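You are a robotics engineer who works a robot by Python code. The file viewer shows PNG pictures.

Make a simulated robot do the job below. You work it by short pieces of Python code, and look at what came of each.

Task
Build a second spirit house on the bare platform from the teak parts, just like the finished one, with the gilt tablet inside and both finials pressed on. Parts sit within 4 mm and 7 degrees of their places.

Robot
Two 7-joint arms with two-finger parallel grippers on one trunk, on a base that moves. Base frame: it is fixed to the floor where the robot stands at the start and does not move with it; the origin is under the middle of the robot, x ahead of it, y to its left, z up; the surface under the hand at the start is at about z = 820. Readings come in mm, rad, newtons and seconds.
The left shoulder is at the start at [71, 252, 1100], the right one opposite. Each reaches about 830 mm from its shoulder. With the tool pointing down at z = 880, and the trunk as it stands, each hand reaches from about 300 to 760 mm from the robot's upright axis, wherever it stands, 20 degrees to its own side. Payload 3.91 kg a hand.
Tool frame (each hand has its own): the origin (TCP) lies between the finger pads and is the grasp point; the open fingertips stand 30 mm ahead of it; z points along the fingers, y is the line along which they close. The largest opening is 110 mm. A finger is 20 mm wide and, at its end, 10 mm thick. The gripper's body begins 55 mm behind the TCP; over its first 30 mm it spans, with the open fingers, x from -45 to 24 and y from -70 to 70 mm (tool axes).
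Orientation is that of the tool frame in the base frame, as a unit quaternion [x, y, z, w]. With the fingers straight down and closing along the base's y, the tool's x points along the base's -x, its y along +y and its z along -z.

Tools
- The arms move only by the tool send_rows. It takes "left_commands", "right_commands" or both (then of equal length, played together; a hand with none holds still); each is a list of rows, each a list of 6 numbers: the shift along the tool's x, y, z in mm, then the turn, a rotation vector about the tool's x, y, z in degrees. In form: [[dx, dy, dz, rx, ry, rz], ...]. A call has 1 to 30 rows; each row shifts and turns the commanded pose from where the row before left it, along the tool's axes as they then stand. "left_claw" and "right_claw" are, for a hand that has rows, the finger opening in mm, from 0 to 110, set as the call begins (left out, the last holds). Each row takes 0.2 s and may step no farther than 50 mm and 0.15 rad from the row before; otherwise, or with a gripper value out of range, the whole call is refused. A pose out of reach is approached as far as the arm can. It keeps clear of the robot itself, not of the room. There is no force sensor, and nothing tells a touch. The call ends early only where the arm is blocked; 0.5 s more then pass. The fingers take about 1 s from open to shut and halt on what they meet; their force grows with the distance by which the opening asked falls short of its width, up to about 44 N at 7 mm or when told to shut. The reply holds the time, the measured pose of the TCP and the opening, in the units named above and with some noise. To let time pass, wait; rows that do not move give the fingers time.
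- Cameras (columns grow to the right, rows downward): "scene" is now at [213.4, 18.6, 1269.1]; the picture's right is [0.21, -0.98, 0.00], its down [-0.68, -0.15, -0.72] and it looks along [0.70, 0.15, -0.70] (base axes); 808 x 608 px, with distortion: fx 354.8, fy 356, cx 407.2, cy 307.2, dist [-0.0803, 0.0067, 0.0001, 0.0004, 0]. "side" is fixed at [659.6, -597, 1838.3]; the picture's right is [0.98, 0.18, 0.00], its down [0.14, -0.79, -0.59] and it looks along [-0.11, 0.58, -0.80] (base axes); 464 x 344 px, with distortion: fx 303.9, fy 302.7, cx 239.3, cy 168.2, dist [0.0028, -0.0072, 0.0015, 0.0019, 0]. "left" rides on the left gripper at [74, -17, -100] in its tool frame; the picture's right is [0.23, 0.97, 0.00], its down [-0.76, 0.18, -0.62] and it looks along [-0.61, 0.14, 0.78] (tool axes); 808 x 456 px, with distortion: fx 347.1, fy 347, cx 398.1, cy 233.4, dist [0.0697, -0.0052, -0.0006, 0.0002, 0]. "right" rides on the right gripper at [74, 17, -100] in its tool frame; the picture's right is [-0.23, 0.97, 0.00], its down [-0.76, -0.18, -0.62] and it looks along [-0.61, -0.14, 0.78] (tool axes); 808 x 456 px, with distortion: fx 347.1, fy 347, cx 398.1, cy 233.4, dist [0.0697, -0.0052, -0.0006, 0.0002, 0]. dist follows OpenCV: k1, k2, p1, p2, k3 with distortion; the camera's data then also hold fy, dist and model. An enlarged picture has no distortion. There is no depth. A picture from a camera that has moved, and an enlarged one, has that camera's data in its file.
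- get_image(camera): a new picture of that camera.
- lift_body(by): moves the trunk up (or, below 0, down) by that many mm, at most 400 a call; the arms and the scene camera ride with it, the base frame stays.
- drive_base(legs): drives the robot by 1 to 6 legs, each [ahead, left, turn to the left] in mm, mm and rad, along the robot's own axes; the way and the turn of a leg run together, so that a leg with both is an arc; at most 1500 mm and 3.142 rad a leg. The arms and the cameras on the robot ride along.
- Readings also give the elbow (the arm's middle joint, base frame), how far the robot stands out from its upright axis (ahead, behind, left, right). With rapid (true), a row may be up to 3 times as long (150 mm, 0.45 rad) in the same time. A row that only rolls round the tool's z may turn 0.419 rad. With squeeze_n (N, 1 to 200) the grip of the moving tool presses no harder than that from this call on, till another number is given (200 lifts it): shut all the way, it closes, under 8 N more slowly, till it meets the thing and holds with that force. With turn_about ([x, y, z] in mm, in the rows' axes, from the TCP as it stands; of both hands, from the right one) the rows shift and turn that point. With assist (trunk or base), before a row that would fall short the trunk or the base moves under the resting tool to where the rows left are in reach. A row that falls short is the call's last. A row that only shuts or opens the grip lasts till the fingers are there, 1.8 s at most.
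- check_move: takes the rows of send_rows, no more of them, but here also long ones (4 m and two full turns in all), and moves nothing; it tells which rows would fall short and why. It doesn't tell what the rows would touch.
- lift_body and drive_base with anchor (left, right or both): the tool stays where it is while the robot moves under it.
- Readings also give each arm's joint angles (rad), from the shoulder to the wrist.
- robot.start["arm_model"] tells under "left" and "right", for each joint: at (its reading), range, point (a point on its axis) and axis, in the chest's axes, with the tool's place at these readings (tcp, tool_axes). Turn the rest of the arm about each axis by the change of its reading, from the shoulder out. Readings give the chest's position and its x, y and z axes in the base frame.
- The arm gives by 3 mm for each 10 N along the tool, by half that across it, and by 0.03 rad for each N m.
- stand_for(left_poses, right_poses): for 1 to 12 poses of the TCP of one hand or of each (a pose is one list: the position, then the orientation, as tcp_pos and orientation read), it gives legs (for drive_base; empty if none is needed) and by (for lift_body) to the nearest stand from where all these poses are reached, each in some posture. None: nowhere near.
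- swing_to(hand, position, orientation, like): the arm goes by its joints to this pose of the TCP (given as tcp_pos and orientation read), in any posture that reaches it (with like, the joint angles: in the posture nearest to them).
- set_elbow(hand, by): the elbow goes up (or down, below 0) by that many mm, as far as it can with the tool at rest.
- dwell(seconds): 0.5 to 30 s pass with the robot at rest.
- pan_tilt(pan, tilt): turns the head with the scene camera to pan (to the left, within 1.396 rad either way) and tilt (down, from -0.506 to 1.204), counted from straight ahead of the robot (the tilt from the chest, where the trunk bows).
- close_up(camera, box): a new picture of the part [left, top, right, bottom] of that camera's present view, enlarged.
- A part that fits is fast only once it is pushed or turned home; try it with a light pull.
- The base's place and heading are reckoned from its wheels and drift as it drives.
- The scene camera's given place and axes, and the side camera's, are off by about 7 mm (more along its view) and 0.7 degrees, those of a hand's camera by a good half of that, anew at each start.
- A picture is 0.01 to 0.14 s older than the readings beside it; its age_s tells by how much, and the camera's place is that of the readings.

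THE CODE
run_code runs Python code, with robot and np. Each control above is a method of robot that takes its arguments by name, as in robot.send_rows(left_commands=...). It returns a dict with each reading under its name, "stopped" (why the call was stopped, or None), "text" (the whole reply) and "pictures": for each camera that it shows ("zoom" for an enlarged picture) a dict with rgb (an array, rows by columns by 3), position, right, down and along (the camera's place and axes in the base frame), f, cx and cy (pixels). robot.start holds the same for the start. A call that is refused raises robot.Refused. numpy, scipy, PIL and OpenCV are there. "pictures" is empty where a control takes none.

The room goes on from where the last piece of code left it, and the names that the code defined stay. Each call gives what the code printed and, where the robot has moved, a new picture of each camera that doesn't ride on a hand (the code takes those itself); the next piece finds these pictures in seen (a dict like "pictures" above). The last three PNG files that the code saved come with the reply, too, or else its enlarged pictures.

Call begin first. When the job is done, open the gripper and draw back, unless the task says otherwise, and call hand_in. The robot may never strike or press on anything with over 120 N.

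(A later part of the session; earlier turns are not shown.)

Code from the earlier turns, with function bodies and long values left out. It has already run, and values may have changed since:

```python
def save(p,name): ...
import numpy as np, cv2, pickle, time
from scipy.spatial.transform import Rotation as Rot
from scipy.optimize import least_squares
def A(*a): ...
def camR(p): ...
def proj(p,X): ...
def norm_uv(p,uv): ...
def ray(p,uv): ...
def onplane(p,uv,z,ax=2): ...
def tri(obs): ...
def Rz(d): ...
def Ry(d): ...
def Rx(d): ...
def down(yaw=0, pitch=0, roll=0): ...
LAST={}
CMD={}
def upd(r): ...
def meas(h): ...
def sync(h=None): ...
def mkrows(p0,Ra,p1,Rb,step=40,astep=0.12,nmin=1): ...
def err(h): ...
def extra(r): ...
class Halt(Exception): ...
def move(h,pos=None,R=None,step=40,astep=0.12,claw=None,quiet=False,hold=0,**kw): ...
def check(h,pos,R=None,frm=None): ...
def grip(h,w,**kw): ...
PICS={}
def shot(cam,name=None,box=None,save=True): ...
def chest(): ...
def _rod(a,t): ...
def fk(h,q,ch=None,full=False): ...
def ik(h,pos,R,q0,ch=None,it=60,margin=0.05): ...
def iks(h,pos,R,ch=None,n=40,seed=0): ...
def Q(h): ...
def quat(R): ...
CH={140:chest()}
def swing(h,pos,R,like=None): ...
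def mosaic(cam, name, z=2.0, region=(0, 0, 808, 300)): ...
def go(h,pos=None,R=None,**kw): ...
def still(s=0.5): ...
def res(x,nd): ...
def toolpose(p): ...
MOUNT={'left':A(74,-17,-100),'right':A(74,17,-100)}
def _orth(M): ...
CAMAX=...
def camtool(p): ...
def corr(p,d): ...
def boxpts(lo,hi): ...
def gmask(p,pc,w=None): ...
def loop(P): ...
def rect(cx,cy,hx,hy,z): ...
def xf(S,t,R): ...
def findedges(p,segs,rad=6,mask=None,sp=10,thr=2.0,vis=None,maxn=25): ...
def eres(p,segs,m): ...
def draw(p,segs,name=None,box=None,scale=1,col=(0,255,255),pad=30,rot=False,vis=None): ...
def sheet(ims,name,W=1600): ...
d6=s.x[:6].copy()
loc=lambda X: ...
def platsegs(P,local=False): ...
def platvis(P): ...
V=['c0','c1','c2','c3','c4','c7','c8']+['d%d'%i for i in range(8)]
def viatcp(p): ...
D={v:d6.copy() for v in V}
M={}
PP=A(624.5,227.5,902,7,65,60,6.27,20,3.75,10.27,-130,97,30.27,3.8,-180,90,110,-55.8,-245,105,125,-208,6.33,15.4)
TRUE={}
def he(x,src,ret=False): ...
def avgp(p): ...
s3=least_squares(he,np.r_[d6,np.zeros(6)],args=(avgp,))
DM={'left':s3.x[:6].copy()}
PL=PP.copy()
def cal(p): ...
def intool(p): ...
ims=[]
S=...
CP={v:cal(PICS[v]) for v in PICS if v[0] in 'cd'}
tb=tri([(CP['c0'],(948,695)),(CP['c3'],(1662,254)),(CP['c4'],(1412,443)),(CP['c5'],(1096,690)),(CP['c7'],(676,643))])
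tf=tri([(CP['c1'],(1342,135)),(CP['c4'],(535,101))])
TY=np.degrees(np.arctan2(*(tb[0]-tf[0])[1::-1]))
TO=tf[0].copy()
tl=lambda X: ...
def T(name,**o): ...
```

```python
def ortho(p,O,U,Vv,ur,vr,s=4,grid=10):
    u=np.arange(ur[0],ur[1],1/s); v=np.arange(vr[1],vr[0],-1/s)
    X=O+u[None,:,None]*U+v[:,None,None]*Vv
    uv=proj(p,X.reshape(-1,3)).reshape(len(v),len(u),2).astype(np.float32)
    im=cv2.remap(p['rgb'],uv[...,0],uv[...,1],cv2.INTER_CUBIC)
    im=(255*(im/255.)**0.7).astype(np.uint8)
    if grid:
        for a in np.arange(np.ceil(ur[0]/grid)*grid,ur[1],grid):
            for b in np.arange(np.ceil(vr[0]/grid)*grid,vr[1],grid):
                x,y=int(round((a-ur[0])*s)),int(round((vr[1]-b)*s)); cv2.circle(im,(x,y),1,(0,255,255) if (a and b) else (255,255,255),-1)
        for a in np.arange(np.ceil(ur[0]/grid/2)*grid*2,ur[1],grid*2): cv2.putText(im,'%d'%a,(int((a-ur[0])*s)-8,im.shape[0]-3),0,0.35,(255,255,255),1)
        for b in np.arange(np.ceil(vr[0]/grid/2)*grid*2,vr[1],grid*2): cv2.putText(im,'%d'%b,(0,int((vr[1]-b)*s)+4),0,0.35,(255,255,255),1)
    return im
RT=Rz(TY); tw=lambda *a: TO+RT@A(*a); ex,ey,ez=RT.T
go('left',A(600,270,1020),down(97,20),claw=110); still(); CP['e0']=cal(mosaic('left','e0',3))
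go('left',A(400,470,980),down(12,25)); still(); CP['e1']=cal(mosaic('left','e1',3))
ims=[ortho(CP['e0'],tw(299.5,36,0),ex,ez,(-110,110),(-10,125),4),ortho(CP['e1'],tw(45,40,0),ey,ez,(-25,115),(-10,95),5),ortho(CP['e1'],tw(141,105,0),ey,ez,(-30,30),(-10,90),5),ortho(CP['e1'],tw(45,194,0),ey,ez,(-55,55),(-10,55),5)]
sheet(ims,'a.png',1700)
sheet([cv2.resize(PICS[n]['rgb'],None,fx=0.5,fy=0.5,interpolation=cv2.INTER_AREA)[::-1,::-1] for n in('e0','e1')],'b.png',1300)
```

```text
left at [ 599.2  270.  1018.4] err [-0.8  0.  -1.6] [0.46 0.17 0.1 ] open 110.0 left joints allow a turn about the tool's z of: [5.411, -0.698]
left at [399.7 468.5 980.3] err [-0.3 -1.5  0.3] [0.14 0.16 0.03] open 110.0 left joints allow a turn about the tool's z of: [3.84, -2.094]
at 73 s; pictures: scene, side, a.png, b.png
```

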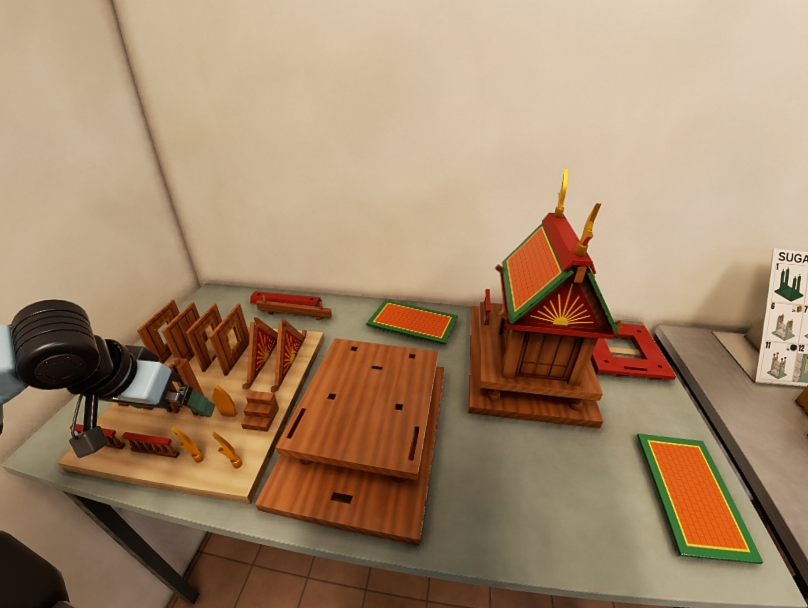

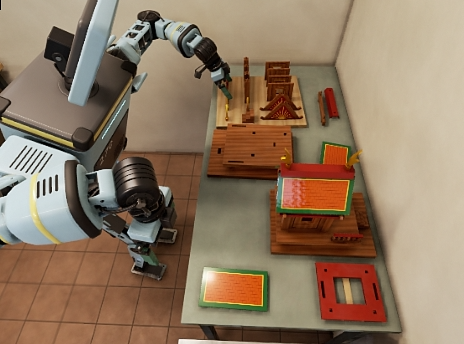

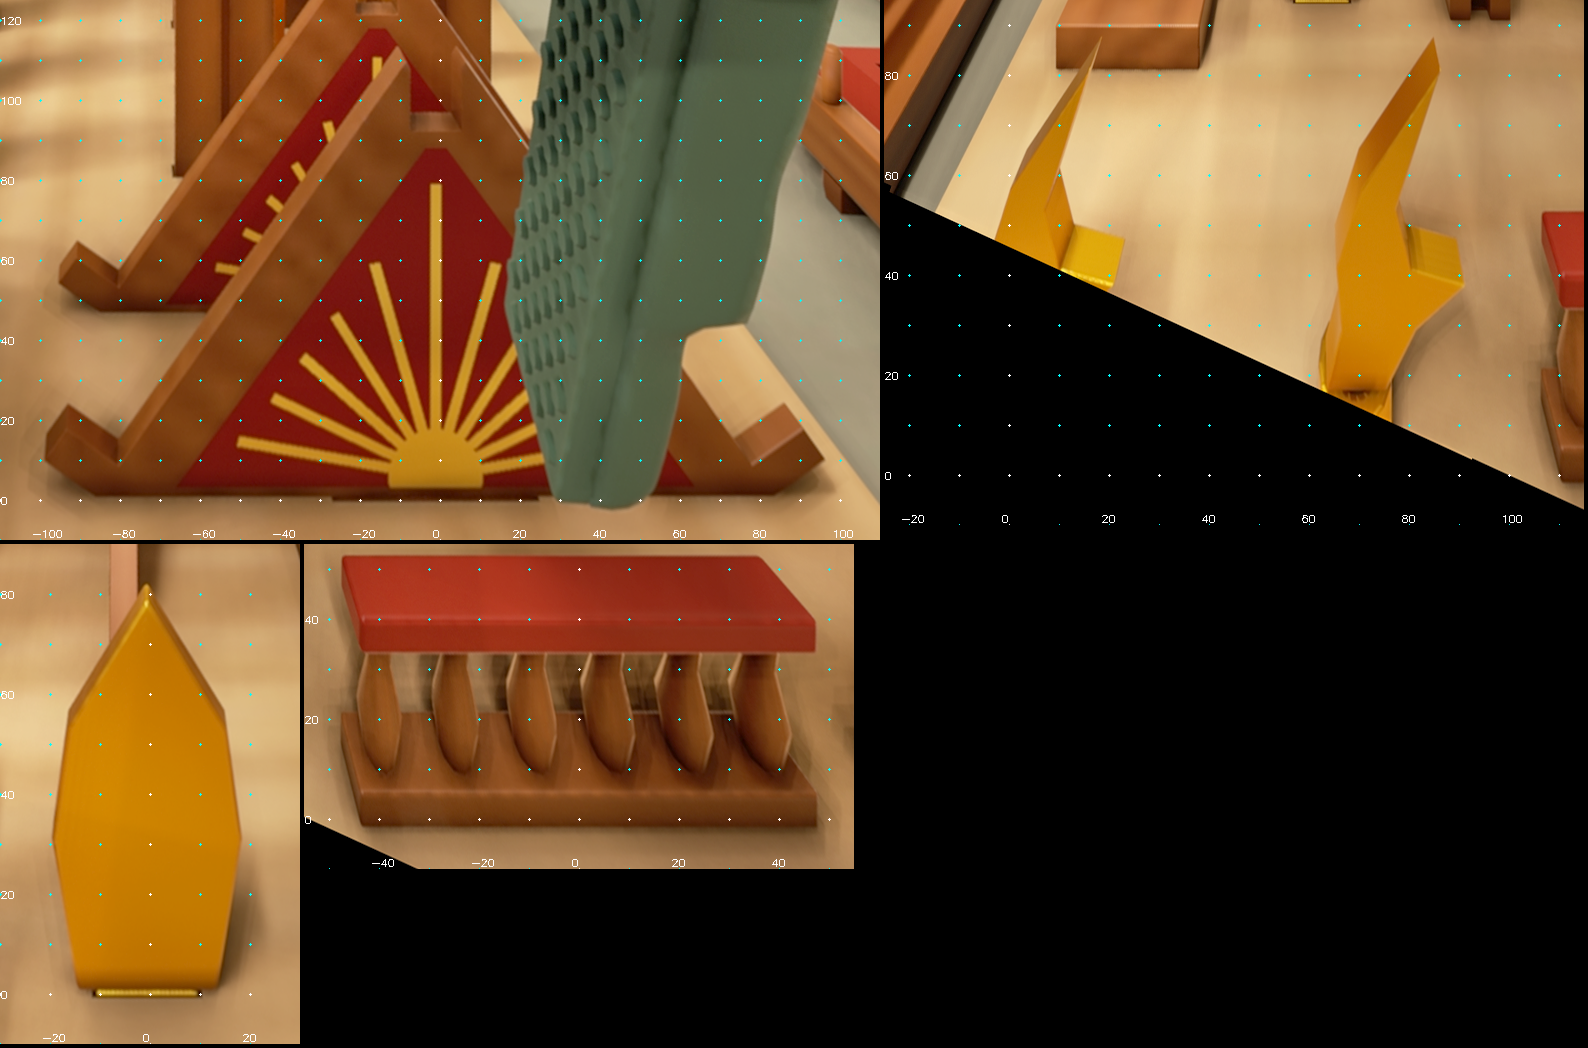

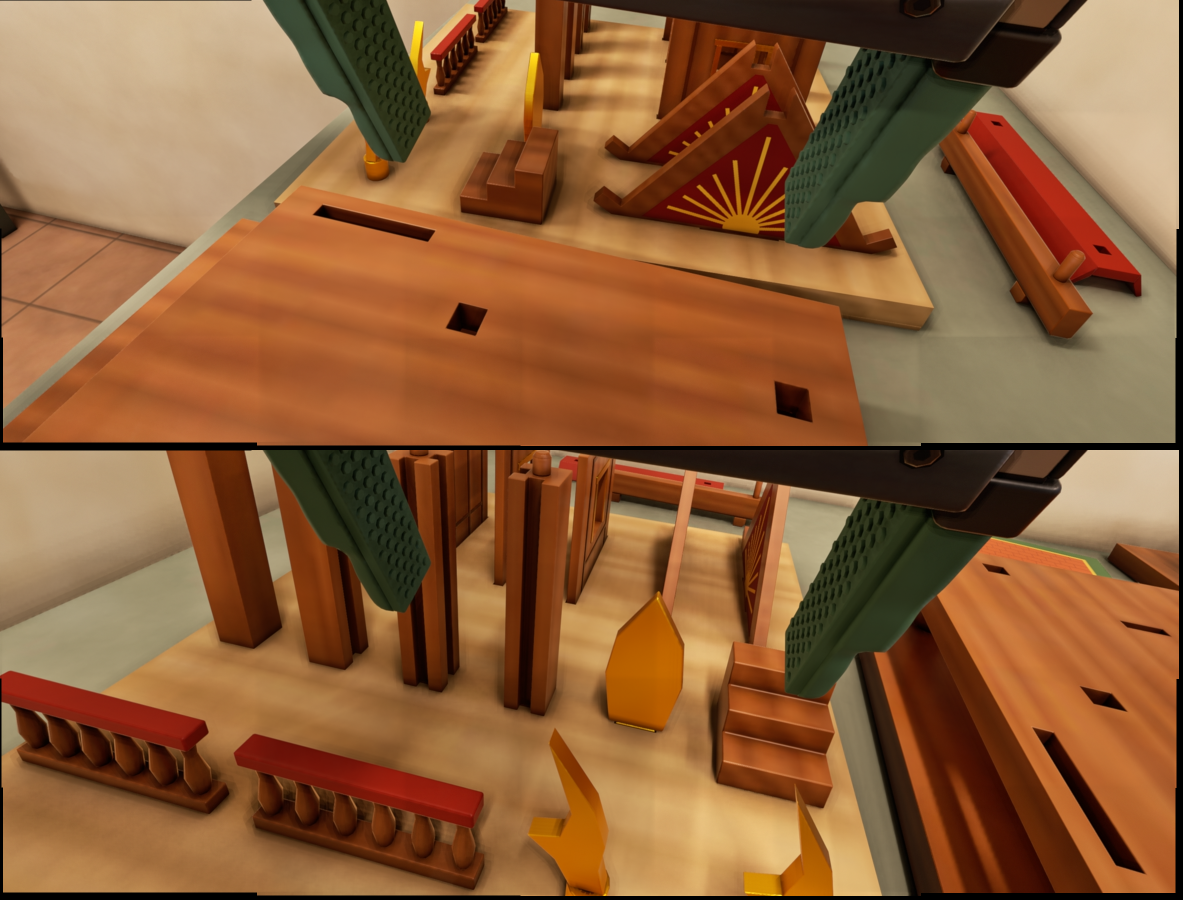

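```python
lib5=r'''
from scipy.spatial import ConvexHull
def ext(poly,ax,lo,hi):
    poly=np.array(poly,float); return np.vstack([np.insert(poly,ax,lo,1),np.insert(poly,ax,hi,1)])
def extedges(poly,ax,lo,hi):
    P=ext(poly,ax,lo,hi); n=len(poly); return np.concatenate([loop(P[:n]),loop(P[n:]),np.stack([P[:n],P[n:]],1)])
def sq(hx,hy,cx=0,cy=0): return [(cx-hx,cy-hy),(cx+hx,cy-hy),(cx+hx,cy+hy),(cx-hx,cy+hy)]
def circ(r,n=12,c=(0,0)): a=np.arange(n)*2*np.pi/n; return np.c_[c[0]+r*np.cos(a),c[1]+r*np.sin(a)]
def mirror(h): h=list(h); return h+[(-a,b) for a,b in h[::-1] if a!=0]
def m_post(d):
    # grooves toward +x and +y
    h,g,e,H=d['h'],d['g'],d['e'],d['H']
    poly=[(-h,-h),(h,-h),(h,-g),(e,-g),(e,g),(h,g),(h,h),(g,h),(g,e),(-g,e),(-g,h),(-h,h)]
    pcs=[boxpts((-h,-h,0),(e,e,H)),boxpts((e,-h,0),(h,-g,H)),boxpts((-h,e,0),(-g,h,H)),boxpts((g,g,0),(h,h,H)),ext(circ(d['pr']),2,H,H+d['ph'])]
    E=extedges(poly,2,0,H)
    if d.get('ten'): pcs.append(boxpts((-d['tw'],-d['tw'],-d['ten']),(d['tw'],d['tw'],0)))
    return pcs,E
def m_wall(d): return [boxpts((-d['L'],-d['t'],d['z0']),(d['L'],d['t'],d['H']))],extedges(sq(d['L'],d['t']),2,d['z0'],d['H'])
def m_gable(d):
    h=[(d['x0'],0),(d['x1'],d['z1']),(d['x2'],d['z2']),(d['x3'],d['z3']),(d['n'],d['H']),(d['n'],d['nz'])]; t=d['t']; pcs=[]
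    xn=d['n']+(d['H']-d['nz'])*(d['x3']-d['n'])/(d['H']-d['z3'])
    pcs.append(ext(mirror([(d['x0'],0),(xn,d['nz'])]),1,-t,t))
    for s in(1,-1):
        pcs.append(ext([(s*a,b) for a,b in h[:4]],1,-t,t)); pcs.append(ext([(s*xn,d['nz']),(s*d['n'],d['H']),(s*d['n'],d['nz'])],1,-t,t))
    if d.get('ten'): pcs.append(boxpts((-d['tl'],-d['tw'],-d['ten']),(d['tl'],d['tw'],0)))
    return pcs,extedges(mirror(h),1,-t,t)
def m_rail(d):
    L,t=d['L'],d['t']
    pcs=[boxpts((-L,-t,0),(L,t,d['b'])),boxpts((-L,-t,d['H']-d['b']),(L,t,d['H'])),boxpts((-L+2,-3,0),(L-2,3,d['H']))]
    if d.get('ten'): pcs.append(boxpts((-d['tl'],-d['tw'],-d['ten']),(d['tl'],d['tw'],0)))
    return pcs,np.concatenate([extedges(sq(L,t),2,0,d['b']),extedges(sq(L,t),2,d['H']-d['b'],d['H'])])
def m_tablet(d):
    P=mirror([(d['y0'],0),(d['y1'],d['z1']),(d['y2'],d['z2']),(0,d['H'])]); pcs=[ext(P,0,-d['t'],d['t'])]
    if d.get('ten'): pcs.append(boxpts((-d['tw'],-d['tl'],-d['ten']),(d['tw'],d['tl'],0)))
    return pcs,extedges(P,0,-d['t'],d['t'])
def m_steps(d):
    a,r,w=d['a'],d['r'],d['w']; P=[(-1.5*a,0),(1.5*a,0),(1.5*a,3*r),(.5*a,3*r),(.5*a,2*r),(-.5*a,2*r),(-.5*a,r),(-1.5*a,r)]
    pcs=[boxpts(((i-1.5)*a,-w,0),(1.5*a,w,(i+1)*r)) for i in range(3)]
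    if d.get('ten'): pcs.append(boxpts((-d['tw'],-d['tl'],-d['ten']),(d['tw'],d['tl'],0)))
    return pcs,extedges(P,1,-w,w)
def m_finial(d):
    # beak toward +x
    P=[(d['a%d'%i],d['b%d'%i]) for i in range(9)]; t=d['t']
    pcs=[ext(circ(d['r']),2,0,d['hc']),ext([P[i] for i in(0,1,2,3,8)],1,-t,t),ext([P[i] for i in(3,4,7,8)],1,-t,t),ext([P[i] for i in(4,5,6,7)],1,-t,t)]
    return pcs,extedges(P,1,-t,t)[1:]
def m_slab(d): return [boxpts((d['x0'],d['y0'],d['z0']),(d['x1'],d['y1'],0))],extedges([(d['x0'],d['y0']),(d['x1'],d['y0']),(d['x1'],d['y1']),(d['x0'],d['y1'])],2,d['z0'],0)
def m_plat(d):
    P=np.r_[0,0,0,0,PP[4:]]; pcs=[boxpts((-180,-110,-d['th']),(90,110,0)),boxpts((-245,-125,-55.8-d['bt']),(105,125,-55.8))]
    return pcs,np.concatenate([platsegs(P,True),rect(-45,0,135,110,-d['th']),rect(-70,0,175,125,-55.8-d['bt'])])
class Part:
    def __init__(s,f,d,t,R): s.f,s.d,s.t,s.R=f,d,np.array(t,float),np.array(R,float)
    def edges(s): return xf(s.f(s.d)[1],s.t,s.R)
    def pieces(s): return [xf(p,s.t,s.R) for p in s.f(s.d)[0]]
    def yaw(s): return np.degrees(np.arctan2(s.R[1,0],s.R[0,0]))
def hulls(pcs):
    out=[]
    for p in pcs:
        e=ConvexHull(p).equations; out.append(e[np.unique(e.round(4),axis=0,return_index=True)[1]])
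    return out
def mkvis(pcs,eps=0.35):
    Hs=hulls(pcs)
    def vis(c,X):
        ok=np.ones(len(X),bool); D=X-c
        for e in Hs:
            a=e[:,:3]@c+e[:,3]+eps; b=D@e[:,:3].T
            with np.errstate(divide='ignore',invalid='ignore'): t=-a/b
            t0=np.where(b<0,t,-np.inf).max(1); t1=np.where(b>0,t,np.inf).min(1)
            ok&=~((np.maximum(t0,0)<np.minimum(t1,1)))
        return ok
    return vis
SC={}
def allpieces(skip=()): return [p for k,v in SC.items() if k not in skip for p in v.pieces()]
def getmask(pc):
    if '_m' not in pc: pc['_m']=gmask(pc,pc) if 'tool' not in pc else gmask2(pc)
    return pc['_m']
def fitparts(names,views,free=(),dof='xyw',rads=(8,4,2.5),vis=None,prior=3.,verbose=True,rp=None):
    # dof: x y z shifts (base), u v w turns about base x y z
    parts=[SC[n] if isinstance(n,str) else n for n in names]; d=parts[0].d; idx=['xyzuvw'.index(c) for c in dof]; nd=len(free)
    for rad in rads:
        vv=vis or mkvis(allpieces()+[q for p,n in zip(parts,names) if not isinstance(n,str) for q in p.pieces()]); Ms=[]
        for k,pt in enumerate(parts):
            S=pt.edges()
            for pc in views:
                m=findedges(pc,S,rad*pc['f']/877,getmask(pc),vis=vv,sp=8)
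                if m is not None and len(m['I']): Ms.append((k,pc,m))
        d0=np.array([d[k] for k in free],float)
        def unpack(x):
            dd=dict(d); dd.update(zip(free,d0+x[:nd])); out=[]
            for k,pt in enumerate(parts):
                z=np.zeros(6); z[idx]=x[nd+k*len(idx):nd+(k+1)*len(idx)]
                out.append((pt.t+z[:3],Rot.from_rotvec(np.radians(z[3:])).as_matrix()@pt.R))
            return dd,out
        def f(x):
            dd,po=unpack(x); E=parts[0].f(dd)[1]; Ss=[xf(E,t,R) for t,R in po]
            return np.concatenate([eres(pc,Ss[k],m)*877/pc['f'] for k,pc,m in Ms]+[x/prior])
        s=least_squares(f,np.zeros(nd+len(idx)*len(parts)),loss='cauchy',f_scale=max(0.5,rad/6),max_nfev=25)
        dd,po=unpack(s.x); d.update(dd)
        for pt,(t,R) in zip(parts,po): pt.t,pt.R=t,R
    sd=np.sqrt(np.diag(np.linalg.inv(s.jac.T@s.jac)))*0.7
    if verbose: print(names if isinstance(names[0],str) else '','n',len(s.fun),'med %.2f in %.2f'%(np.median(np.abs(s.fun)),(np.abs(s.fun)<1).mean()),{k:round(float(d[k]),2) for k in free},'sd',sd[nd:nd+len(idx)])
    return s
def fitview(pc,names,rads=(6,3,2),vis=None,sp=0.7,sr=0.1,verbose=False,extra=None):
    # refine a picture's pose against parts that stand still; turns are about the camera
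    S=np.concatenate([SC[n].edges() for n in names]); vv=vis or mkvis(allpieces()); mk=getmask(pc); d=np.zeros(6)
    if '_g' not in pc: pc['_g']=cv2.GaussianBlur(pc['rgb'].astype(np.float32),(0,0),0.8)
    for rad in rads:
        m=findedges(corr(pc,d),S,rad*pc['f']/877,mk,vis=vv,sp=10)
        if m is None or len(m['I'])<8: print('fitview: too few edges'); return pc,d
        s=least_squares(lambda d:np.r_[eres(corr(pc,d),S,m)*877/pc['f'],d[:3]/sp,d[3:]/sr],d,loss='cauchy',f_scale=max(0.6,rad/6)); d=s.x
    if verbose: print('view',d,'n',len(m['I']),'med %.2f in %.2f'%(np.median(np.abs(s.fun)),(np.abs(s.fun)<1).mean()))
    return corr(pc,d),d
'''
open('lib5.py','w').write(lib5); exec(lib5)
DP=dict(h=11,g=3.7,e=5,H=124,pr=4.5,ph=11)
DWs=dict(L=58,t=3,H=104,z0=0); DWf=dict(L=53,t=3,H=104,z0=0)
DG=dict(x0=85,x1=97,z1=9,x2=91.2,z2=16.8,x3=79.5,z3=8,n=6.2,H=108,nz=92,t=4)
DR=dict(L=45,t=5,b=6,H=40); DT=dict(y0=14,y1=19,z1=31,y2=15,z2=55,H=78,t=3); DS=dict(a=18,r=13,w=24)
DF=dict(t=3.5,r=9,hc=17); 
for i,(a,b) in enumerate([(-5,17),(5,17),(10,29),(20,38),(8,40),(6,52),(15,82),(1,58),(-4.5,40)]): DF['a%d'%i]=a;DF['b%d'%i]=b
SC['plat']=Part(m_plat,dict(th=16,bt=20),PL[:3],Rz(PL[3]))
SC['tray']=Part(m_slab,dict(x0=0,y0=0,x1=410,y1=360,z0=-20),TO,RT)
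for n,y,r in(('P1',161.5,90),('P2',218,180),('P3',274.3,-90),('P4',330.7,0)): SC[n]=Part(m_post,DP,tw(144,y,0),Rz(TY+r))
SC['W1']=Part(m_wall,DWs,tw(299.3,164.5,0),RT);SC['W2']=Part(m_wall,DWf,tw(299.5,219.5,0),RT);SC['W3']=Part(m_wall,DWf,tw(299.5,275,0),RT);SC['W4']=Part(m_wall,DWs,tw(299.3,330.5,0),RT)
SC['G1']=Part(m_gable,DG,tw(299.3,39.7,0),RT);SC['G2']=Part(m_gable,DG,tw(299.3,100.7,0),RT)
SC['R1']=Part(m_rail,DR,tw(48.7,194.5,0),Rz(TY+90));SC['R2']=Part(m_rail,DR,tw(48.7,305.5,0),Rz(TY+90))
SC['T']=Part(m_tablet,DT,tw(144,104.7,0),RT);SC['S']=Part(m_steps,DS,tw(144.3,39,0),RT)
SC['F1']=Part(m_finial,DF,tw(48.5,41,0),Rz(TY+90));SC['F2']=Part(m_finial,DF,tw(48.5,111,0),Rz(TY+90))
for v in CP: CP[v]['state']=dict(CP[v]['state']); CP[v]['state']['left_opening']=110
VV=list(CP.values()); t0=time.time()
fitparts(['tray'],VV,['x1','y1','z0'],'xyzw'); fitparts(['plat'],VV,['th','bt'],'xyzw'); print(time.time()-t0)
vis=mkvis(allpieces()); E=np.concatenate([p.edges() for p in SC.values()])
draw(CP['c7'],E,'a.png',box=[600,0,1800,744],vis=vis);draw(CP['c5'],E,'b.png',box=[400,0,1700,744],vis=vis)
```

```text
['tray'] n 762 med 0.88 in 0.54 {'x1': 409.21, 'y1': 360.11, 'z0': -22.0} sd [0.07 0.07 0.09 0.01]
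['plat'] n 3459 med 1.17 in 0.44 {'th': 17.78, 'bt': 24.58} sd [0.02 0.02 0.02 0.01]
7.085190773010254
at 73 s; pictures: a.png, b.png
```

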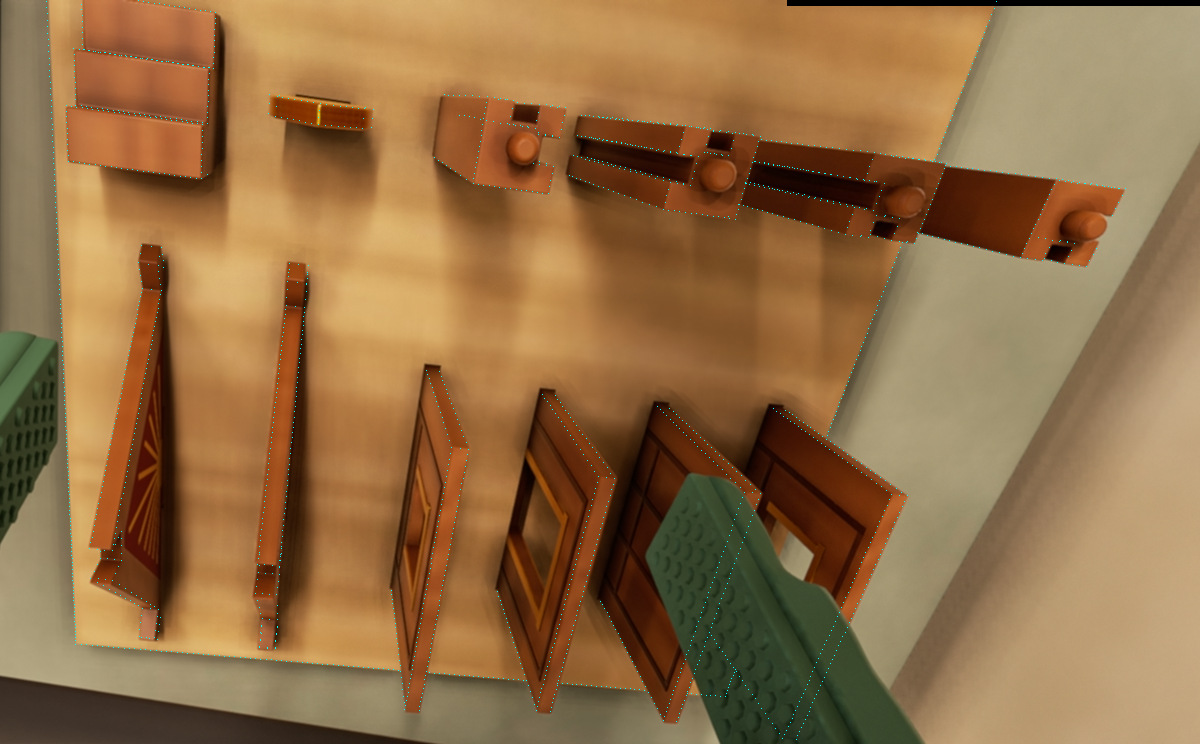

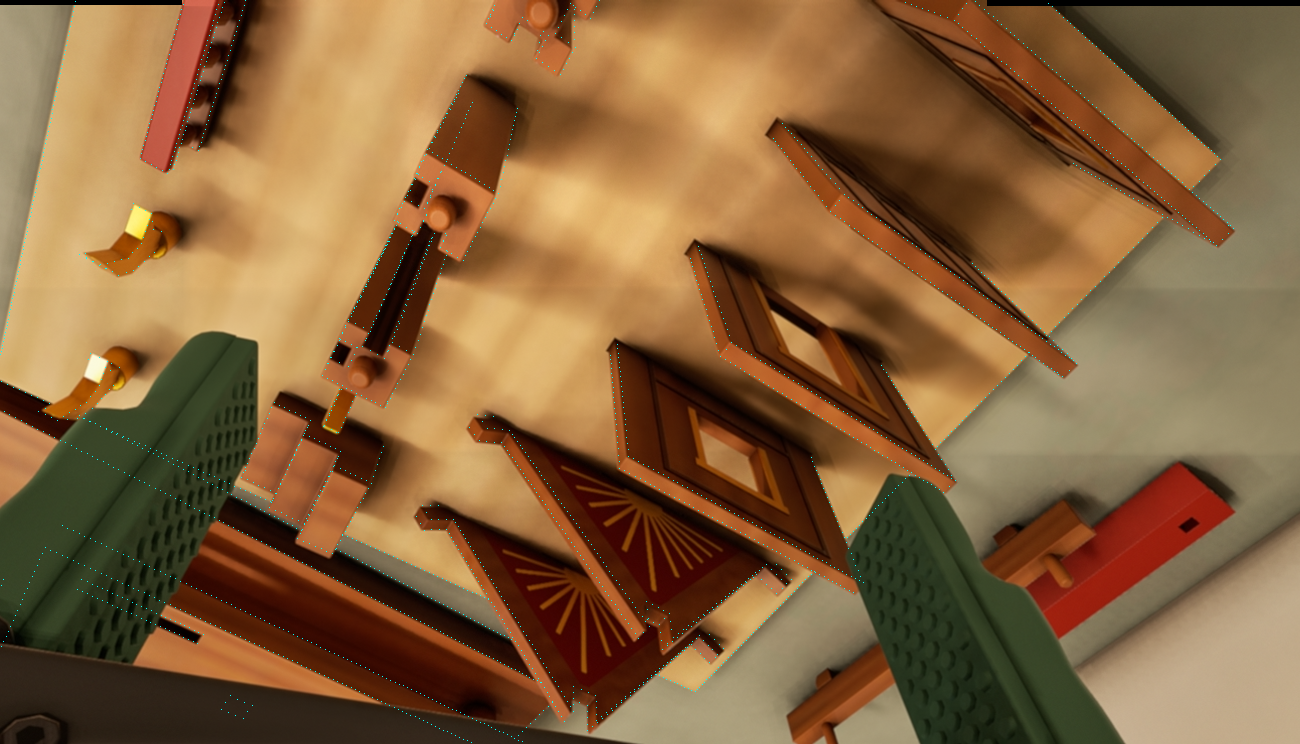

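```python
RAW={v:CP[v] for v in CP}
def fitall(rads,vb=True):
    VV=list(CP.values())
    fitparts(['plat'],VV,['th','bt'],'xyzw',rads,verbose=vb)
    fitparts(['tray'],VV,['x1','y1','z0'],'xyzw',rads,verbose=vb)
    for n in SC:
        if n not in('plat','tray'): SC[n].t[2]=SC['tray'].t[2]
    fitparts(['P1','P2','P3','P4'],VV,['h','g','e','H'],'xyw',rads,verbose=vb)
    fitparts(['W1','W4'],VV,['L','t','H'],'xyw',rads,verbose=vb);fitparts(['W2','W3'],VV,['L','t','H'],'xyw',rads,verbose=vb)
    fitparts(['G1','G2'],VV,list(DG),'xyw',rads,verbose=vb);fitparts(['R1','R2'],VV,list(DR),'xyw',rads,verbose=vb)
    fitparts(['T'],VV,list(DT),'xyw',rads,verbose=vb);fitparts(['S'],VV,list(DS),'xyw',rads,verbose=vb)
    fitparts(['F1','F2'],VV,[k for k in DF if k not in('r','hc','a0','a1','b0','b1')],'xyw',rads,verbose=vb)
t0=time.time()
for v in CP: CP[v],d=fitview(RAW[v],['plat','tray'],(8,4,3))
fitall((6,3),False)
for it in range(2):
    vis=mkvis(allpieces())
    for v in CP: CP[v],d=fitview(CP[v],list(SC),(3,2),vis=vis,verbose=False)
    fitall((3,2),it==1)
print(time.time()-t0)
TO=SC['tray'].t.copy(); TY=SC['tray'].yaw(); RT=Rz(TY)
for n,p in SC.items(): print(n,p.t,tl(p.t),round(p.yaw(),2))
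print(np.mean([CP[v]['position']-RAW[v]['position'] for v in CP],0))
```

```text
['plat'] n 3695 med 0.19 in 0.96 {'th': 17.78, 'bt': 28.38} sd [0.01 0.01 0.01 0.  ]
['tray'] n 805 med 0.15 in 0.97 {'x1': 410.16, 'y1': 360.28, 'z0': -21.27} sd [0.04 0.03 0.04 0.01]
['P1', 'P2', 'P3', 'P4'] n 5687 med 0.27 in 0.91 {'h': 10.83, 'g': 3.39, 'e': 6.13, 'H': 125.05} sd [0.01 0.02 0.07]
['W1', 'W4'] n 1371 med 0.35 in 0.84 {'L': 58.41, 't': 3.02, 'H': 105.23} sd [0.05 0.02 0.02]
['W2', 'W3'] n 1306 med 0.48 in 0.82 {'L': 53.17, 't': 3.07, 'H': 105.51} sd [0.07 0.03 0.04]
['G1', 'G2'] n 2655 med 0.32 in 0.87 {'x0': 84.53, 'x1': 97.89, 'z1': 9.49, 'x2': 92.0, 'z2': 17.43, 'x3': 79.32, 'z3': 7.84, 'n': 6.43, 'H': 110.79, 'nz': 92.27, 't': 3.89} sd [0.02 0.02 0.02]
['R1', 'R2'] n 1787 med 0.44 in 0.80 {'L': 44.7, 't': 4.77, 'b': 6.39, 'H': 40.7} sd [0.02 0.04 0.03]
['T'] n 1074 med 0.47 in 0.78 {'y0': 13.67, 'y1': 18.88, 'z1': 30.47, 'y2': 16.11, 'z2': 51.54, 'H': 77.65, 't': 3.14} sd [0.02 0.02 0.09]
['S'] n 2699 med 0.46 in 0.83 {'a': 17.8, 'r': 14.26, 'w': 23.64} sd [0.01 0.02 0.03]
['F1', 'F2'] n 1490 med 0.31 in 0.86 {'t': 3.36, 'a2': 10.15, 'b2': 28.09, 'a3': 20.15, 'b3': 37.06, 'a4': 9.55, 'b4': 39.97, 'a5': 6.39, 'b5': 52.43, 'a6': 15.29, 'b6': 79.84, 'a7': -0.82, 'b7': 55.33, 'a8': -5.29, 'b8': 40.28} sd [0.03 0.1  0.11]
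48.937376976013184
plat [623.46 227.21 898.98] [ 224.83 -161.     55.88] 6.96
tray [370.73 339.46 843.1 ] [0. 0. 0.] 11.66
P1 [479.91 527.39 843.1 ] [144.9 162.    0. ] 101.85
P2 [468.54 582.23 843.1 ] [144.85 218.     0.  ] -168.06
P3 [457.22 637.08 843.1 ] [144.85 274.01   0.  ] -78.16
P4 [445.95 691.92 843.1 ] [144.89 329.99   0.  ] 11.84
W1 [630.97 561.53 843.1 ] [299.74 164.9    0.  ] 11.76
W2 [619.66 615.42 843.1 ] [299.56 219.97   0.  ] 11.73
W3 [608.35 669.06 843.1 ] [299.32 274.79   0.  ] 11.77
W4 [597.74 723.28 843.1 ] [299.89 330.03   0.  ] 11.74
G1 [656.56 439.3  843.1 ] [300.11  40.02   0.  ] 11.67
G2 [644.41 498.05 843.1 ] [300.08 100.02   0.  ] 11.62
R1 [380.23 540.63 843.1 ] [ 49.96 195.11   0.  ] 101.71
R2 [357.96 648.52 843.1 ] [ 49.94 305.26   0.  ] 101.68
T [491.49 471.66 843.1 ] [144.99 105.08   0.  ] 11.8
S [504.77 407.86 843.1 ] [145.1   39.91   0.  ] 11.69
F1 [411.34 390.29 843.1 ] [50.04 41.58  0.  ] 101.61
F2 [397.14 458.76 843.1 ] [ 49.97 111.51   0.  ] 101.78
[ 0.45 -0.12 -0.13]
at 73 s; pictures: none, as the robot has not moved
```

```python
go('left',A(380,450,1080),down(12,25)); go('left',A(400,450,1100),down(-100,15)); still(); a=cal(shot('left','g0',save=False))
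go('left',A(400,330,1100),down(-130,10)); still(); b=cal(shot('left','g1',save=False))
go('left',A(400,450,1100),down(12,0))
sheet([a['rgb'],b['rgb']],'a.png',1700)
print('table front',onplane(CP['c3'],[(410,8),(320,385),(270,600)],821),onplane(CP['c1'],[(1460,10),(1955,125)],821),onplane(CP['c8'],[(1948,22)],821))
print('left wall foot',onplane(CP['c8'],[(1948,22),(1480,655)],821),onplane(CP['c6'],[(1580,8),(1200,742)],821))
print('back wall foot',onplane(CP['c5'],[(1960,330),(1480,665)],821),onplane(CP['c3'],[(1960,400),(1505,700)],821))
```

```text
left at [ 378.5  448.6 1080.2] err [-1.5 -1.4  0.2] [0.1  0.27 0.14] open 110.0 left joints allow a turn about the tool's z of: [3.84, -2.094]
left at [ 400.5  448.  1099.8] err [ 0.5 -2.  -0.2] [0.26 0.25 0.22] open 110.0 left joints allow a turn about the tool's z of: [1.571, -4.363]
left at [ 399.1  328.5 1100.7] err [-0.9 -1.5  0.7] [0.35 0.04 0.07] open 110.0 left joints allow a turn about the tool's z of: [1.571, -4.538]
left at [ 400.5  449.1 1100.1] err [ 0.5 -0.9  0.1] [0.1  0.13 0.29] open 110.0 left joints allow a turn about the tool's z of: [3.665, -2.269]
table front [[ 355.97  147.45  821.  ]
 [ 383.79  -36.61  821.  ]
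 [ 409.03 -199.3   821.  ]] [[322.12 366.13 821.  ]
 [290.65 577.72 821.  ]] [[255.49 821.87 821.  ]]
left wall foot [[255.49 821.87 821.  ]
 [591.36 876.13 821.  ]] [[306.55 832.51 821.  ]
 [742.07 898.34 821.  ]]
back wall foot [[913.22 861.63 821.  ]
 [955.47 593.58 821.  ]] [[ 966.47  498.89  821.  ]
 [1007.08  250.63  821.  ]]
at 87 s; pictures: scene, side, a.png
```

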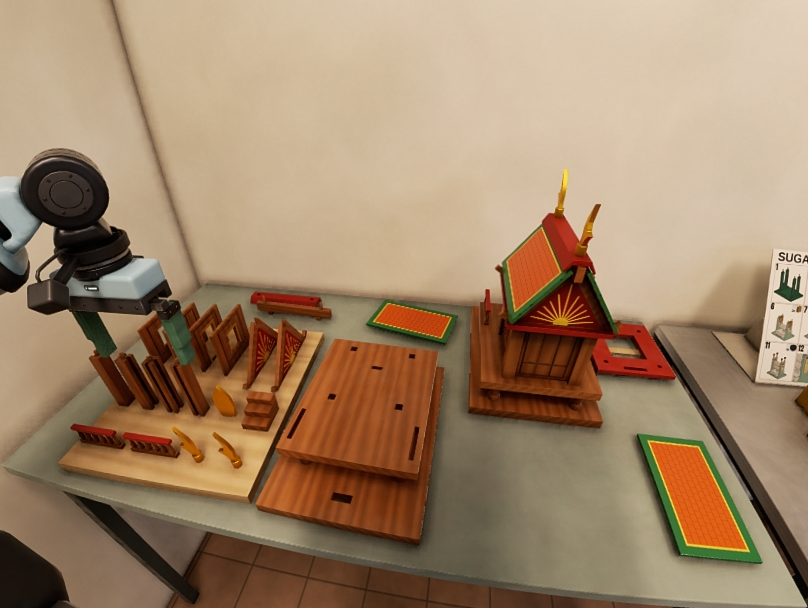

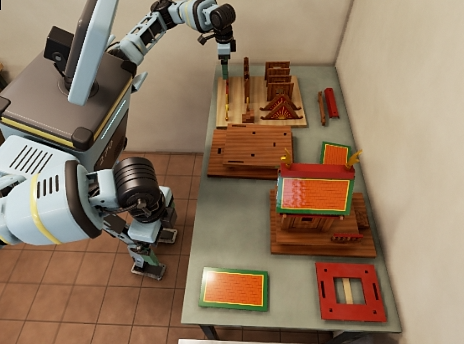

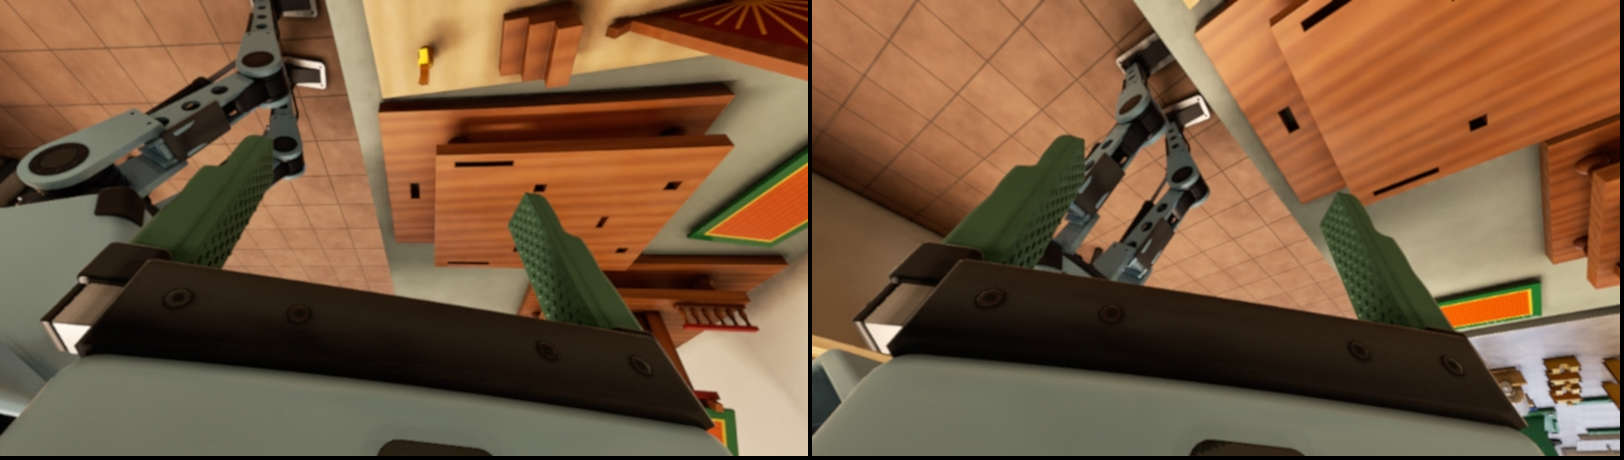

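```python
PL=np.r_[SC['plat'].t,SC['plat'].yaw()]; PY=PL[3]; RP=Rz(PY); pw=lambda *a: SC['plat'].t+SC['plat'].R@A(*a)
CH[0]=(A(53.5,-0.1,1109.5),np.array([[0.8682,0,-0.4962],[0,1,0],[0.4962,0,0.8682]]).T)
def chest_at(bx,by,hd,lv):
    p,R=CH[lv]; return A(bx,by,0)+Rz(hd)@(p+A(2.8,1.6,0)),Rz(hd)@R
def best(h,pos,R,ch,seeds=None):
    out=[]
    for q0 in seeds or ([[2.5,0.7,-2.05,1.6,1.9,-1.5,0.8],[2.1,1.0,-1.6,1.8,1.7,-1.7,-0.5],[2.7,0.9,-2.3,1.9,2.0,-1.4,2.0]]):
        q,e=ik(h,pos,R,q0,ch,it=40,margin=0.12)
        if e==0: return q
    return None
poses=dict(P4=(tw(145,330,115),TY),P4u=(tw(145,330,280),TY),W4=(tw(300,330,105),TY),W4u=(tw(300,330,260),TY),R2=(tw(50,305,45),TY-90),F1=(tw(50,41,60),TY-90),T=(tw(145,105,80),TY-90),Tp=(pw(20,0,80),PY-90),BR=(pw(65,-60,115),PY),BRu=(pw(65,-60,250),PY),Wb=(pw(65,0,260),PY-90),Wf=(pw(-65,0,260),PY-90),St=(pw(-208,0,-20),PY),RR=(pw(-130,-97,45),PY))
for lv in(70,0):
  for st in[(100,100,8.6),(130,130,8.6),(150,100,8.6),(120,160,8.6),(170,130,8.6),(130,130,0)]:
    ch=chest_at(*st,lv); bad=[];ym=0
    for k,(P,y) in poses.items():
        q=best('left',P,down(y),ch)
        if q is None: bad.append(k)
        else: el=fk('left',q,ch,True)[2][3]; ym=max(ym,el[1]-(el[0]-255)*0.154)
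    print(lv,st,bad,round(ym))
```

```text
70 (100, 100, 8.6) [] 718
70 (130, 130, 8.6) ['F1'] 741
70 (150, 100, 8.6) ['P4u', 'F1'] 710
70 (120, 160, 8.6) ['F1'] 774
70 (170, 130, 8.6) ['F1'] 737
70 (130, 130, 0) ['F1'] 730
0 (100, 100, 8.6) ['P4u', 'F1'] 714
0 (130, 130, 8.6) ['P4u', 'F1'] 742
0 (150, 100, 8.6) ['F1', 'St'] 710
0 (120, 160, 8.6) ['P4u', 'F1', 'BRu'] 772
0 (170, 130, 8.6) ['F1', 'St'] 736
0 (130, 130, 0) ['W4u', 'F1', 'St'] 729
at 87 s; pictures: none, as the robot has not moved
```

```python
lib6=r'''
def surf(P,sp=4.):
    H=ConvexHull(P); out=[]
    for tr in P[H.simplices]:
        L=[np.linalg.norm(tr[i]-tr[(i+1)%3]) for i in range(3)]; i=(int(np.argmax(L))+2)%3; a,b,c=tr[i],tr[(i+1)%3],tr[(i+2)%3]
        u,v=np.meshgrid(np.linspace(0,1,int(np.linalg.norm(b-a)/sp)+2),np.linspace(0,1,int(np.linalg.norm(c-a)/sp)+2)); k=u+v<=1.001
        out.append(a+u[k][:,None]*(b-a)+v[k][:,None]*(c-a))
    return np.unique(np.concatenate(out).round(1),axis=0)
_FT=np.vstack([surf(boxpts((-10,0,8),(10,10,30)),3),surf(np.vstack([boxpts((-10,0,7),(10,16,8)),boxpts((-10,0,-55),(10,22,-40))]),4)])
_BODY=np.vstack([surf(boxpts((-45,-72,-85),(24,72,-55)),5),surf(boxpts((-50,-65,-135),(35,65,-85)),8),surf(boxpts((-55,-55,-245),(55,55,-135)),12)])
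def gpts(h,w):
    c=MOUNT[h]; F=_FT+[0,w/2,0]
    return np.vstack([F,F*[1,-1,1],_BODY,_CAMB[h]])
_CAMB={h:surf(boxpts(MOUNT[h]+[-25,-27,-40],MOUNT[h]+[35,27,18]),8) for h in MOUNT}
OB={}
HELD={'left':None,'right':None}   # (name, t, R in the tool frame)
def obst(skip=()):
    out=[]
    for k,v in list(SC.items())+list(OB.items()):
        if k in skip: continue
        for p in v.pieces(): out.append((k,p.min(0),p.max(0),hulls([p])[0]))
    return out
def mind(X,ob,cap=40):
    best=(cap,None); lo,hi=X.min(0),X.max(0)
    for k,l,u,e in ob:
        if (l>hi+best[0]).any() or (u<lo-best[0]).any():
            if best[0]>0: continue
        b=max(best[0],0); m=((X>l-b)&(X<u+b)).all(1)
        if m.any():
            d=(X[m]@e[:,:3].T+e[:,3]).max(1).min()
            if d<best[0]: best=(float(d),k)
    return best
def clear(h,pts,w=None,skip=(),frm=None,held=True,sp=6):
    w=LAST[h+'_opening'] if w is None else w; hd=HELD[h]; skip=tuple(skip)+((hd[0],) if hd else ()); ob=obst(skip); G=gpts(h,w); HP=None
    if hd and held: pt=SC[hd[0]]; HP=xf(np.vstack([surf(p,4) for p in pt.f(pt.d)[0]]),hd[1],hd[2])
    p0,Ra=frm or CMD[h]; bg=bh=ba=(99,None); q=Q(h)
    for p1,Rb in pts:
        p1=np.array(p1,float); rv=Rot.from_matrix(Ra.T@Rb).as_rotvec(); n=int(max(1,np.linalg.norm(p1-p0)/sp,np.linalg.norm(rv)*100/sp))
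        for i in range(1,n+1):
            t=p0+(p1-p0)*i/n; R=Ra@Rot.from_rotvec(rv*i/n).as_matrix()
            bg=min(bg,mind(xf(G,t,R),ob),key=lambda a:a[0])
            if HP is not None: bh=min(bh,mind(xf(HP,t,R),ob),key=lambda a:a[0])
            if i%5==0 or i==n:
                q,e=ik(h,t,R,q,it=15,margin=0.02); J=fk(h,q,None,True)[2]; X=J[3]+np.linspace(0,1,12)[:,None]*(J[5]-J[3]); d=mind(X,ob,110)
                ba=min(ba,(d[0]-68,d[1]),key=lambda a:a[0])
        p0,Ra=p1,Rb
    return dict(hand=(round(bg[0],1),bg[1]),held=(round(bh[0],1),bh[1]),arm=(round(ba[0],1),ba[1]))
def safe(h,pts,mh=6,mp=6,ma=10,w=None,skip=(),step=40,astep=0.12,claw=None,quiet=True):
    pts=[(np.array(p,float),R) for p,R in pts]
    c=clear(h,pts,w if w is not None else (None if claw is None else max(claw,LAST[h+'_opening'])),skip)
    if c['hand'][0]<mh or c['held'][0]<mp or c['arm'][0]<ma: print('TOO NEAR',c); raise Halt('near')
    t=check(h,pts)
    if 'fall short' in t: print('NO:',t); raise Halt(t)
    for p,R in pts: move(h,p,R,step=step,astep=astep,claw=claw,quiet=True)
    if not quiet: print(h,meas(h)[0],*err(h),c)
    return c
def shiftworld(t,R):
    for v in list(SC.values())+list(OB.values()): v.t=R@v.t+t; v.R=R@v.R
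def pw(*a): return SC['plat'].t+SC['plat'].R@A(*a)
def tw(*a): return SC['tray'].t+SC['tray'].R@A(*a)
def pd(yaw=0,pitch=0,roll=0): return SC['plat'].R@down(yaw,pitch,roll)
def td(yaw=0,pitch=0,roll=0): return SC['tray'].R@down(yaw,pitch,roll)
'''
open('lib6.py','w').write(lib6); exec(lib6)
def m_boxes(d): return [boxpts(*b) for b in d['b']],np.zeros((0,2,3))
def m_pcs(d): return d['p'],np.zeros((0,2,3))
# table frame: origin at the front left corner
OB['table']=Part(m_boxes,dict(b=[((0,-1290,-40),(660,0,0))]),A(254.5,822,821),Rz(8.65))
OB['walls']=Part(m_boxes,dict(b=[((-1500,0,-800),(800,100,1500)),((660,-2500,-800),(800,100,1500))]),A(254.5,822,821),Rz(8.65))
OB['model']=Part(m_pcs,dict(p=[boxpts((-245,-125,-80),(105,125,45)),ext([(-105,0),(105,0),(105,160),(20,275),(-20,275),(-105,160)],0,-115,115),boxpts((-125,-20,260),(125,20,350))]),A(775,-63,899),Rz(187.7))
print(clear('right',[(A(300,-400,1200),down(-10))]))
safe('right',[(A(300,-400,1200),down(-10))],quiet=False)
safe('left',[(A(420,330,1120),down(0))],quiet=False)
print(LAST['left_elbow'],LAST['stands out'])
r=upd(robot.drive_base(legs=[[105,95,0]])); print(r['stopped'],LAST['robot x, y, heading'],extra(r))
r=upd(robot.drive_base(legs=[[0,0,0.152]])); print(r['text']); sync()
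```

```text
{'hand': (40, None), 'held': (99, None), 'arm': (42, None)}
right [ 300.9 -400.1 1200.7] [ 0.9 -0.1  0.7] [0.15 0.45 0.02] {'hand': (40, None), 'held': (99, None), 'arm': (42, None)}
left [ 418.4  328.4 1123.4] [-1.6 -1.6  3.4] [0.23 0.   0.  ] {'hand': (40, None), 'held': (99, None), 'arm': (42, None)}
[199.4, 538.7, 1265.9] [472.0, 280.0, 612.0, 642.0]
None [104.6, 96.7, 0.001] 
time_s: 93.4
left_tcp_pos: [467.6, 486.0, 1120.7]
left_orientation: [-0.075, 0.997, 0.0, 0.0]
left_opening: 110.0
left_joint angles: [2.553, 1.122, -1.857, 1.997, 1.899, -1.695, 0.857]
left_elbow: [218.5, 661.4, 1261.2]
right_tcp_pos: [462.8, -253.1, 1201.9]
right_orientation: [0.012, 1.0, 0.001, -0.003]
right_opening: 110.0
right_joint angles: [0.595, 1.906, 0.344, 2.136, 2.166, -1.826, 0.843]
right_elbow: [247.7, -449.6, 1297.7]
trunk travel left (down, up): [-436.0, 78.0]
robot x, y, heading: [100.2, 98.1, 0.151]
stands out: [471.0, 280.0, 612.0, 641.0]
chest position: [137.1, 101.6, 1183.6]
chest axes: [[0.9122, 0.1404, -0.3851], [-0.152, 0.9884, 0.0002], [0.3806, 0.0584, 0.9229]]
head pan, tilt: [0.3, 0.6]
at 93 s; pictures: scene, side
```

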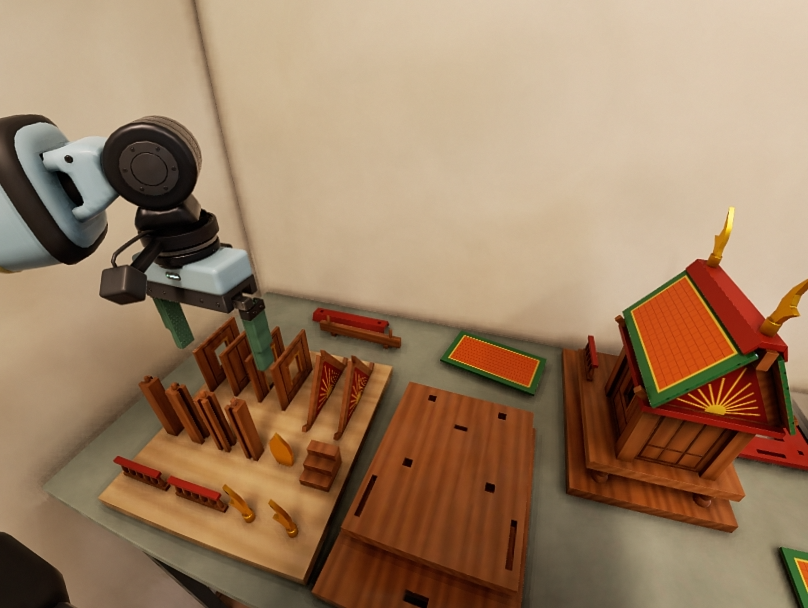

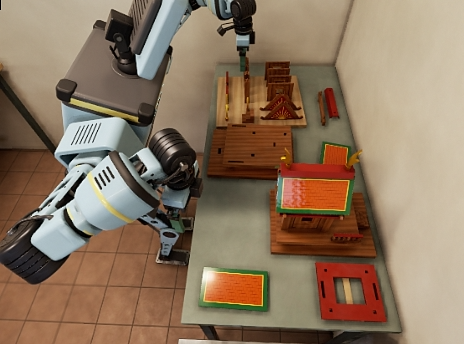

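```python
lib7=r'''
def look(h,name='tmp',z=2.5,region=(0,0,808,300),wait=0.5):
    if wait: still(wait)
    p=cal(mosaic(h,name,z,region)); getmask(p); return p
def truetool(pc):
    # tool pose from a calibrated picture
    q=intool(pc); R=_orth(camR(pc)).T@_orth(camR(q)); return pc['position']-R@q['position'],R
def reloc(views,names=('plat','tray'),rads=(25,12,6,3)):
    for rad in rads:
        vv=mkvis(allpieces()+OB['model'].pieces() if 'model' in OB and 'Mplat' not in names else allpieces()); S=np.concatenate([SC[n].edges() for n in names]); c=S.reshape(-1,3).mean(0)
        Ms=[(pc,findedges(pc,S,rad*pc['f']/877,getmask(pc),vis=vv)) for pc in views]; Ms=[a for a in Ms if a[1] is not None]
        f=lambda x:np.concatenate([eres(pc,xf(S-c,c+x[:3],Rz(x[3])),m) for pc,m in Ms]+[x/A(10,10,2,2)])
        s=least_squares(f,np.zeros(4),loss='cauchy',f_scale=max(1,rad/5)); R=Rz(s.x[3]); shiftworld(c+s.x[:3]-R@c,R)
        print('reloc',s.x,'n',len(s.fun),'med %.2f'%np.median(np.abs(s.fun)))
def small(p,s=0.5): return cv2.resize(p['rgb'],None,fx=s,fy=s,interpolation=cv2.INTER_AREA)[::-1,::-1]
'''
open('lib7.py','w').write(lib7); exec(lib7)
robot.pan_tilt(pan=0.2,tilt=0.7)
safe('left',[(pw(-110,100,220),pd())],quiet=False); a=look('left','h0')
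safe('left',[(pw(0,40,200),pd(-90,20))],quiet=False); b=look('left','h1')
reloc([a,b])
safe('left',[(pw(60,-30,290),pd(-85,45))],quiet=False); c=look('left','h2')
sheet([small(b),small(c)],'a.png',1000)
```

```text
left [ 503.   310.8 1118.3] [ 0.85 -2.35 -0.68] [0.33 0.25 0.03] {'hand': (40, None), 'held': (99, None), 'arm': (42, None)}
left [ 620.7  265.9 1099.1] [ 2.09 -1.02  0.12] [-0.    0.14 -0.07] {'hand': (40, None), 'held': (99, None), 'arm': (42, None)}
reloc [ 0.19  2.49 -0.08  0.04] n 372 med 0.42
reloc [ 0.13 -0.06 -0.08 -0.05] n 380 med 0.35
reloc [ 0.01 -0.02  0.01 -0.02] n 385 med 0.32
reloc [ 0.   -0.    0.01 -0.01] n 386 med 0.31
left [ 687.8  205.9 1188.4] [ 0.87 -1.14 -0.43] [-0.17  0.25  0.17] {'hand': (40, None), 'held': (99, None), 'arm': (42, None)}
at 102 s; pictures: scene, side, a.png
```

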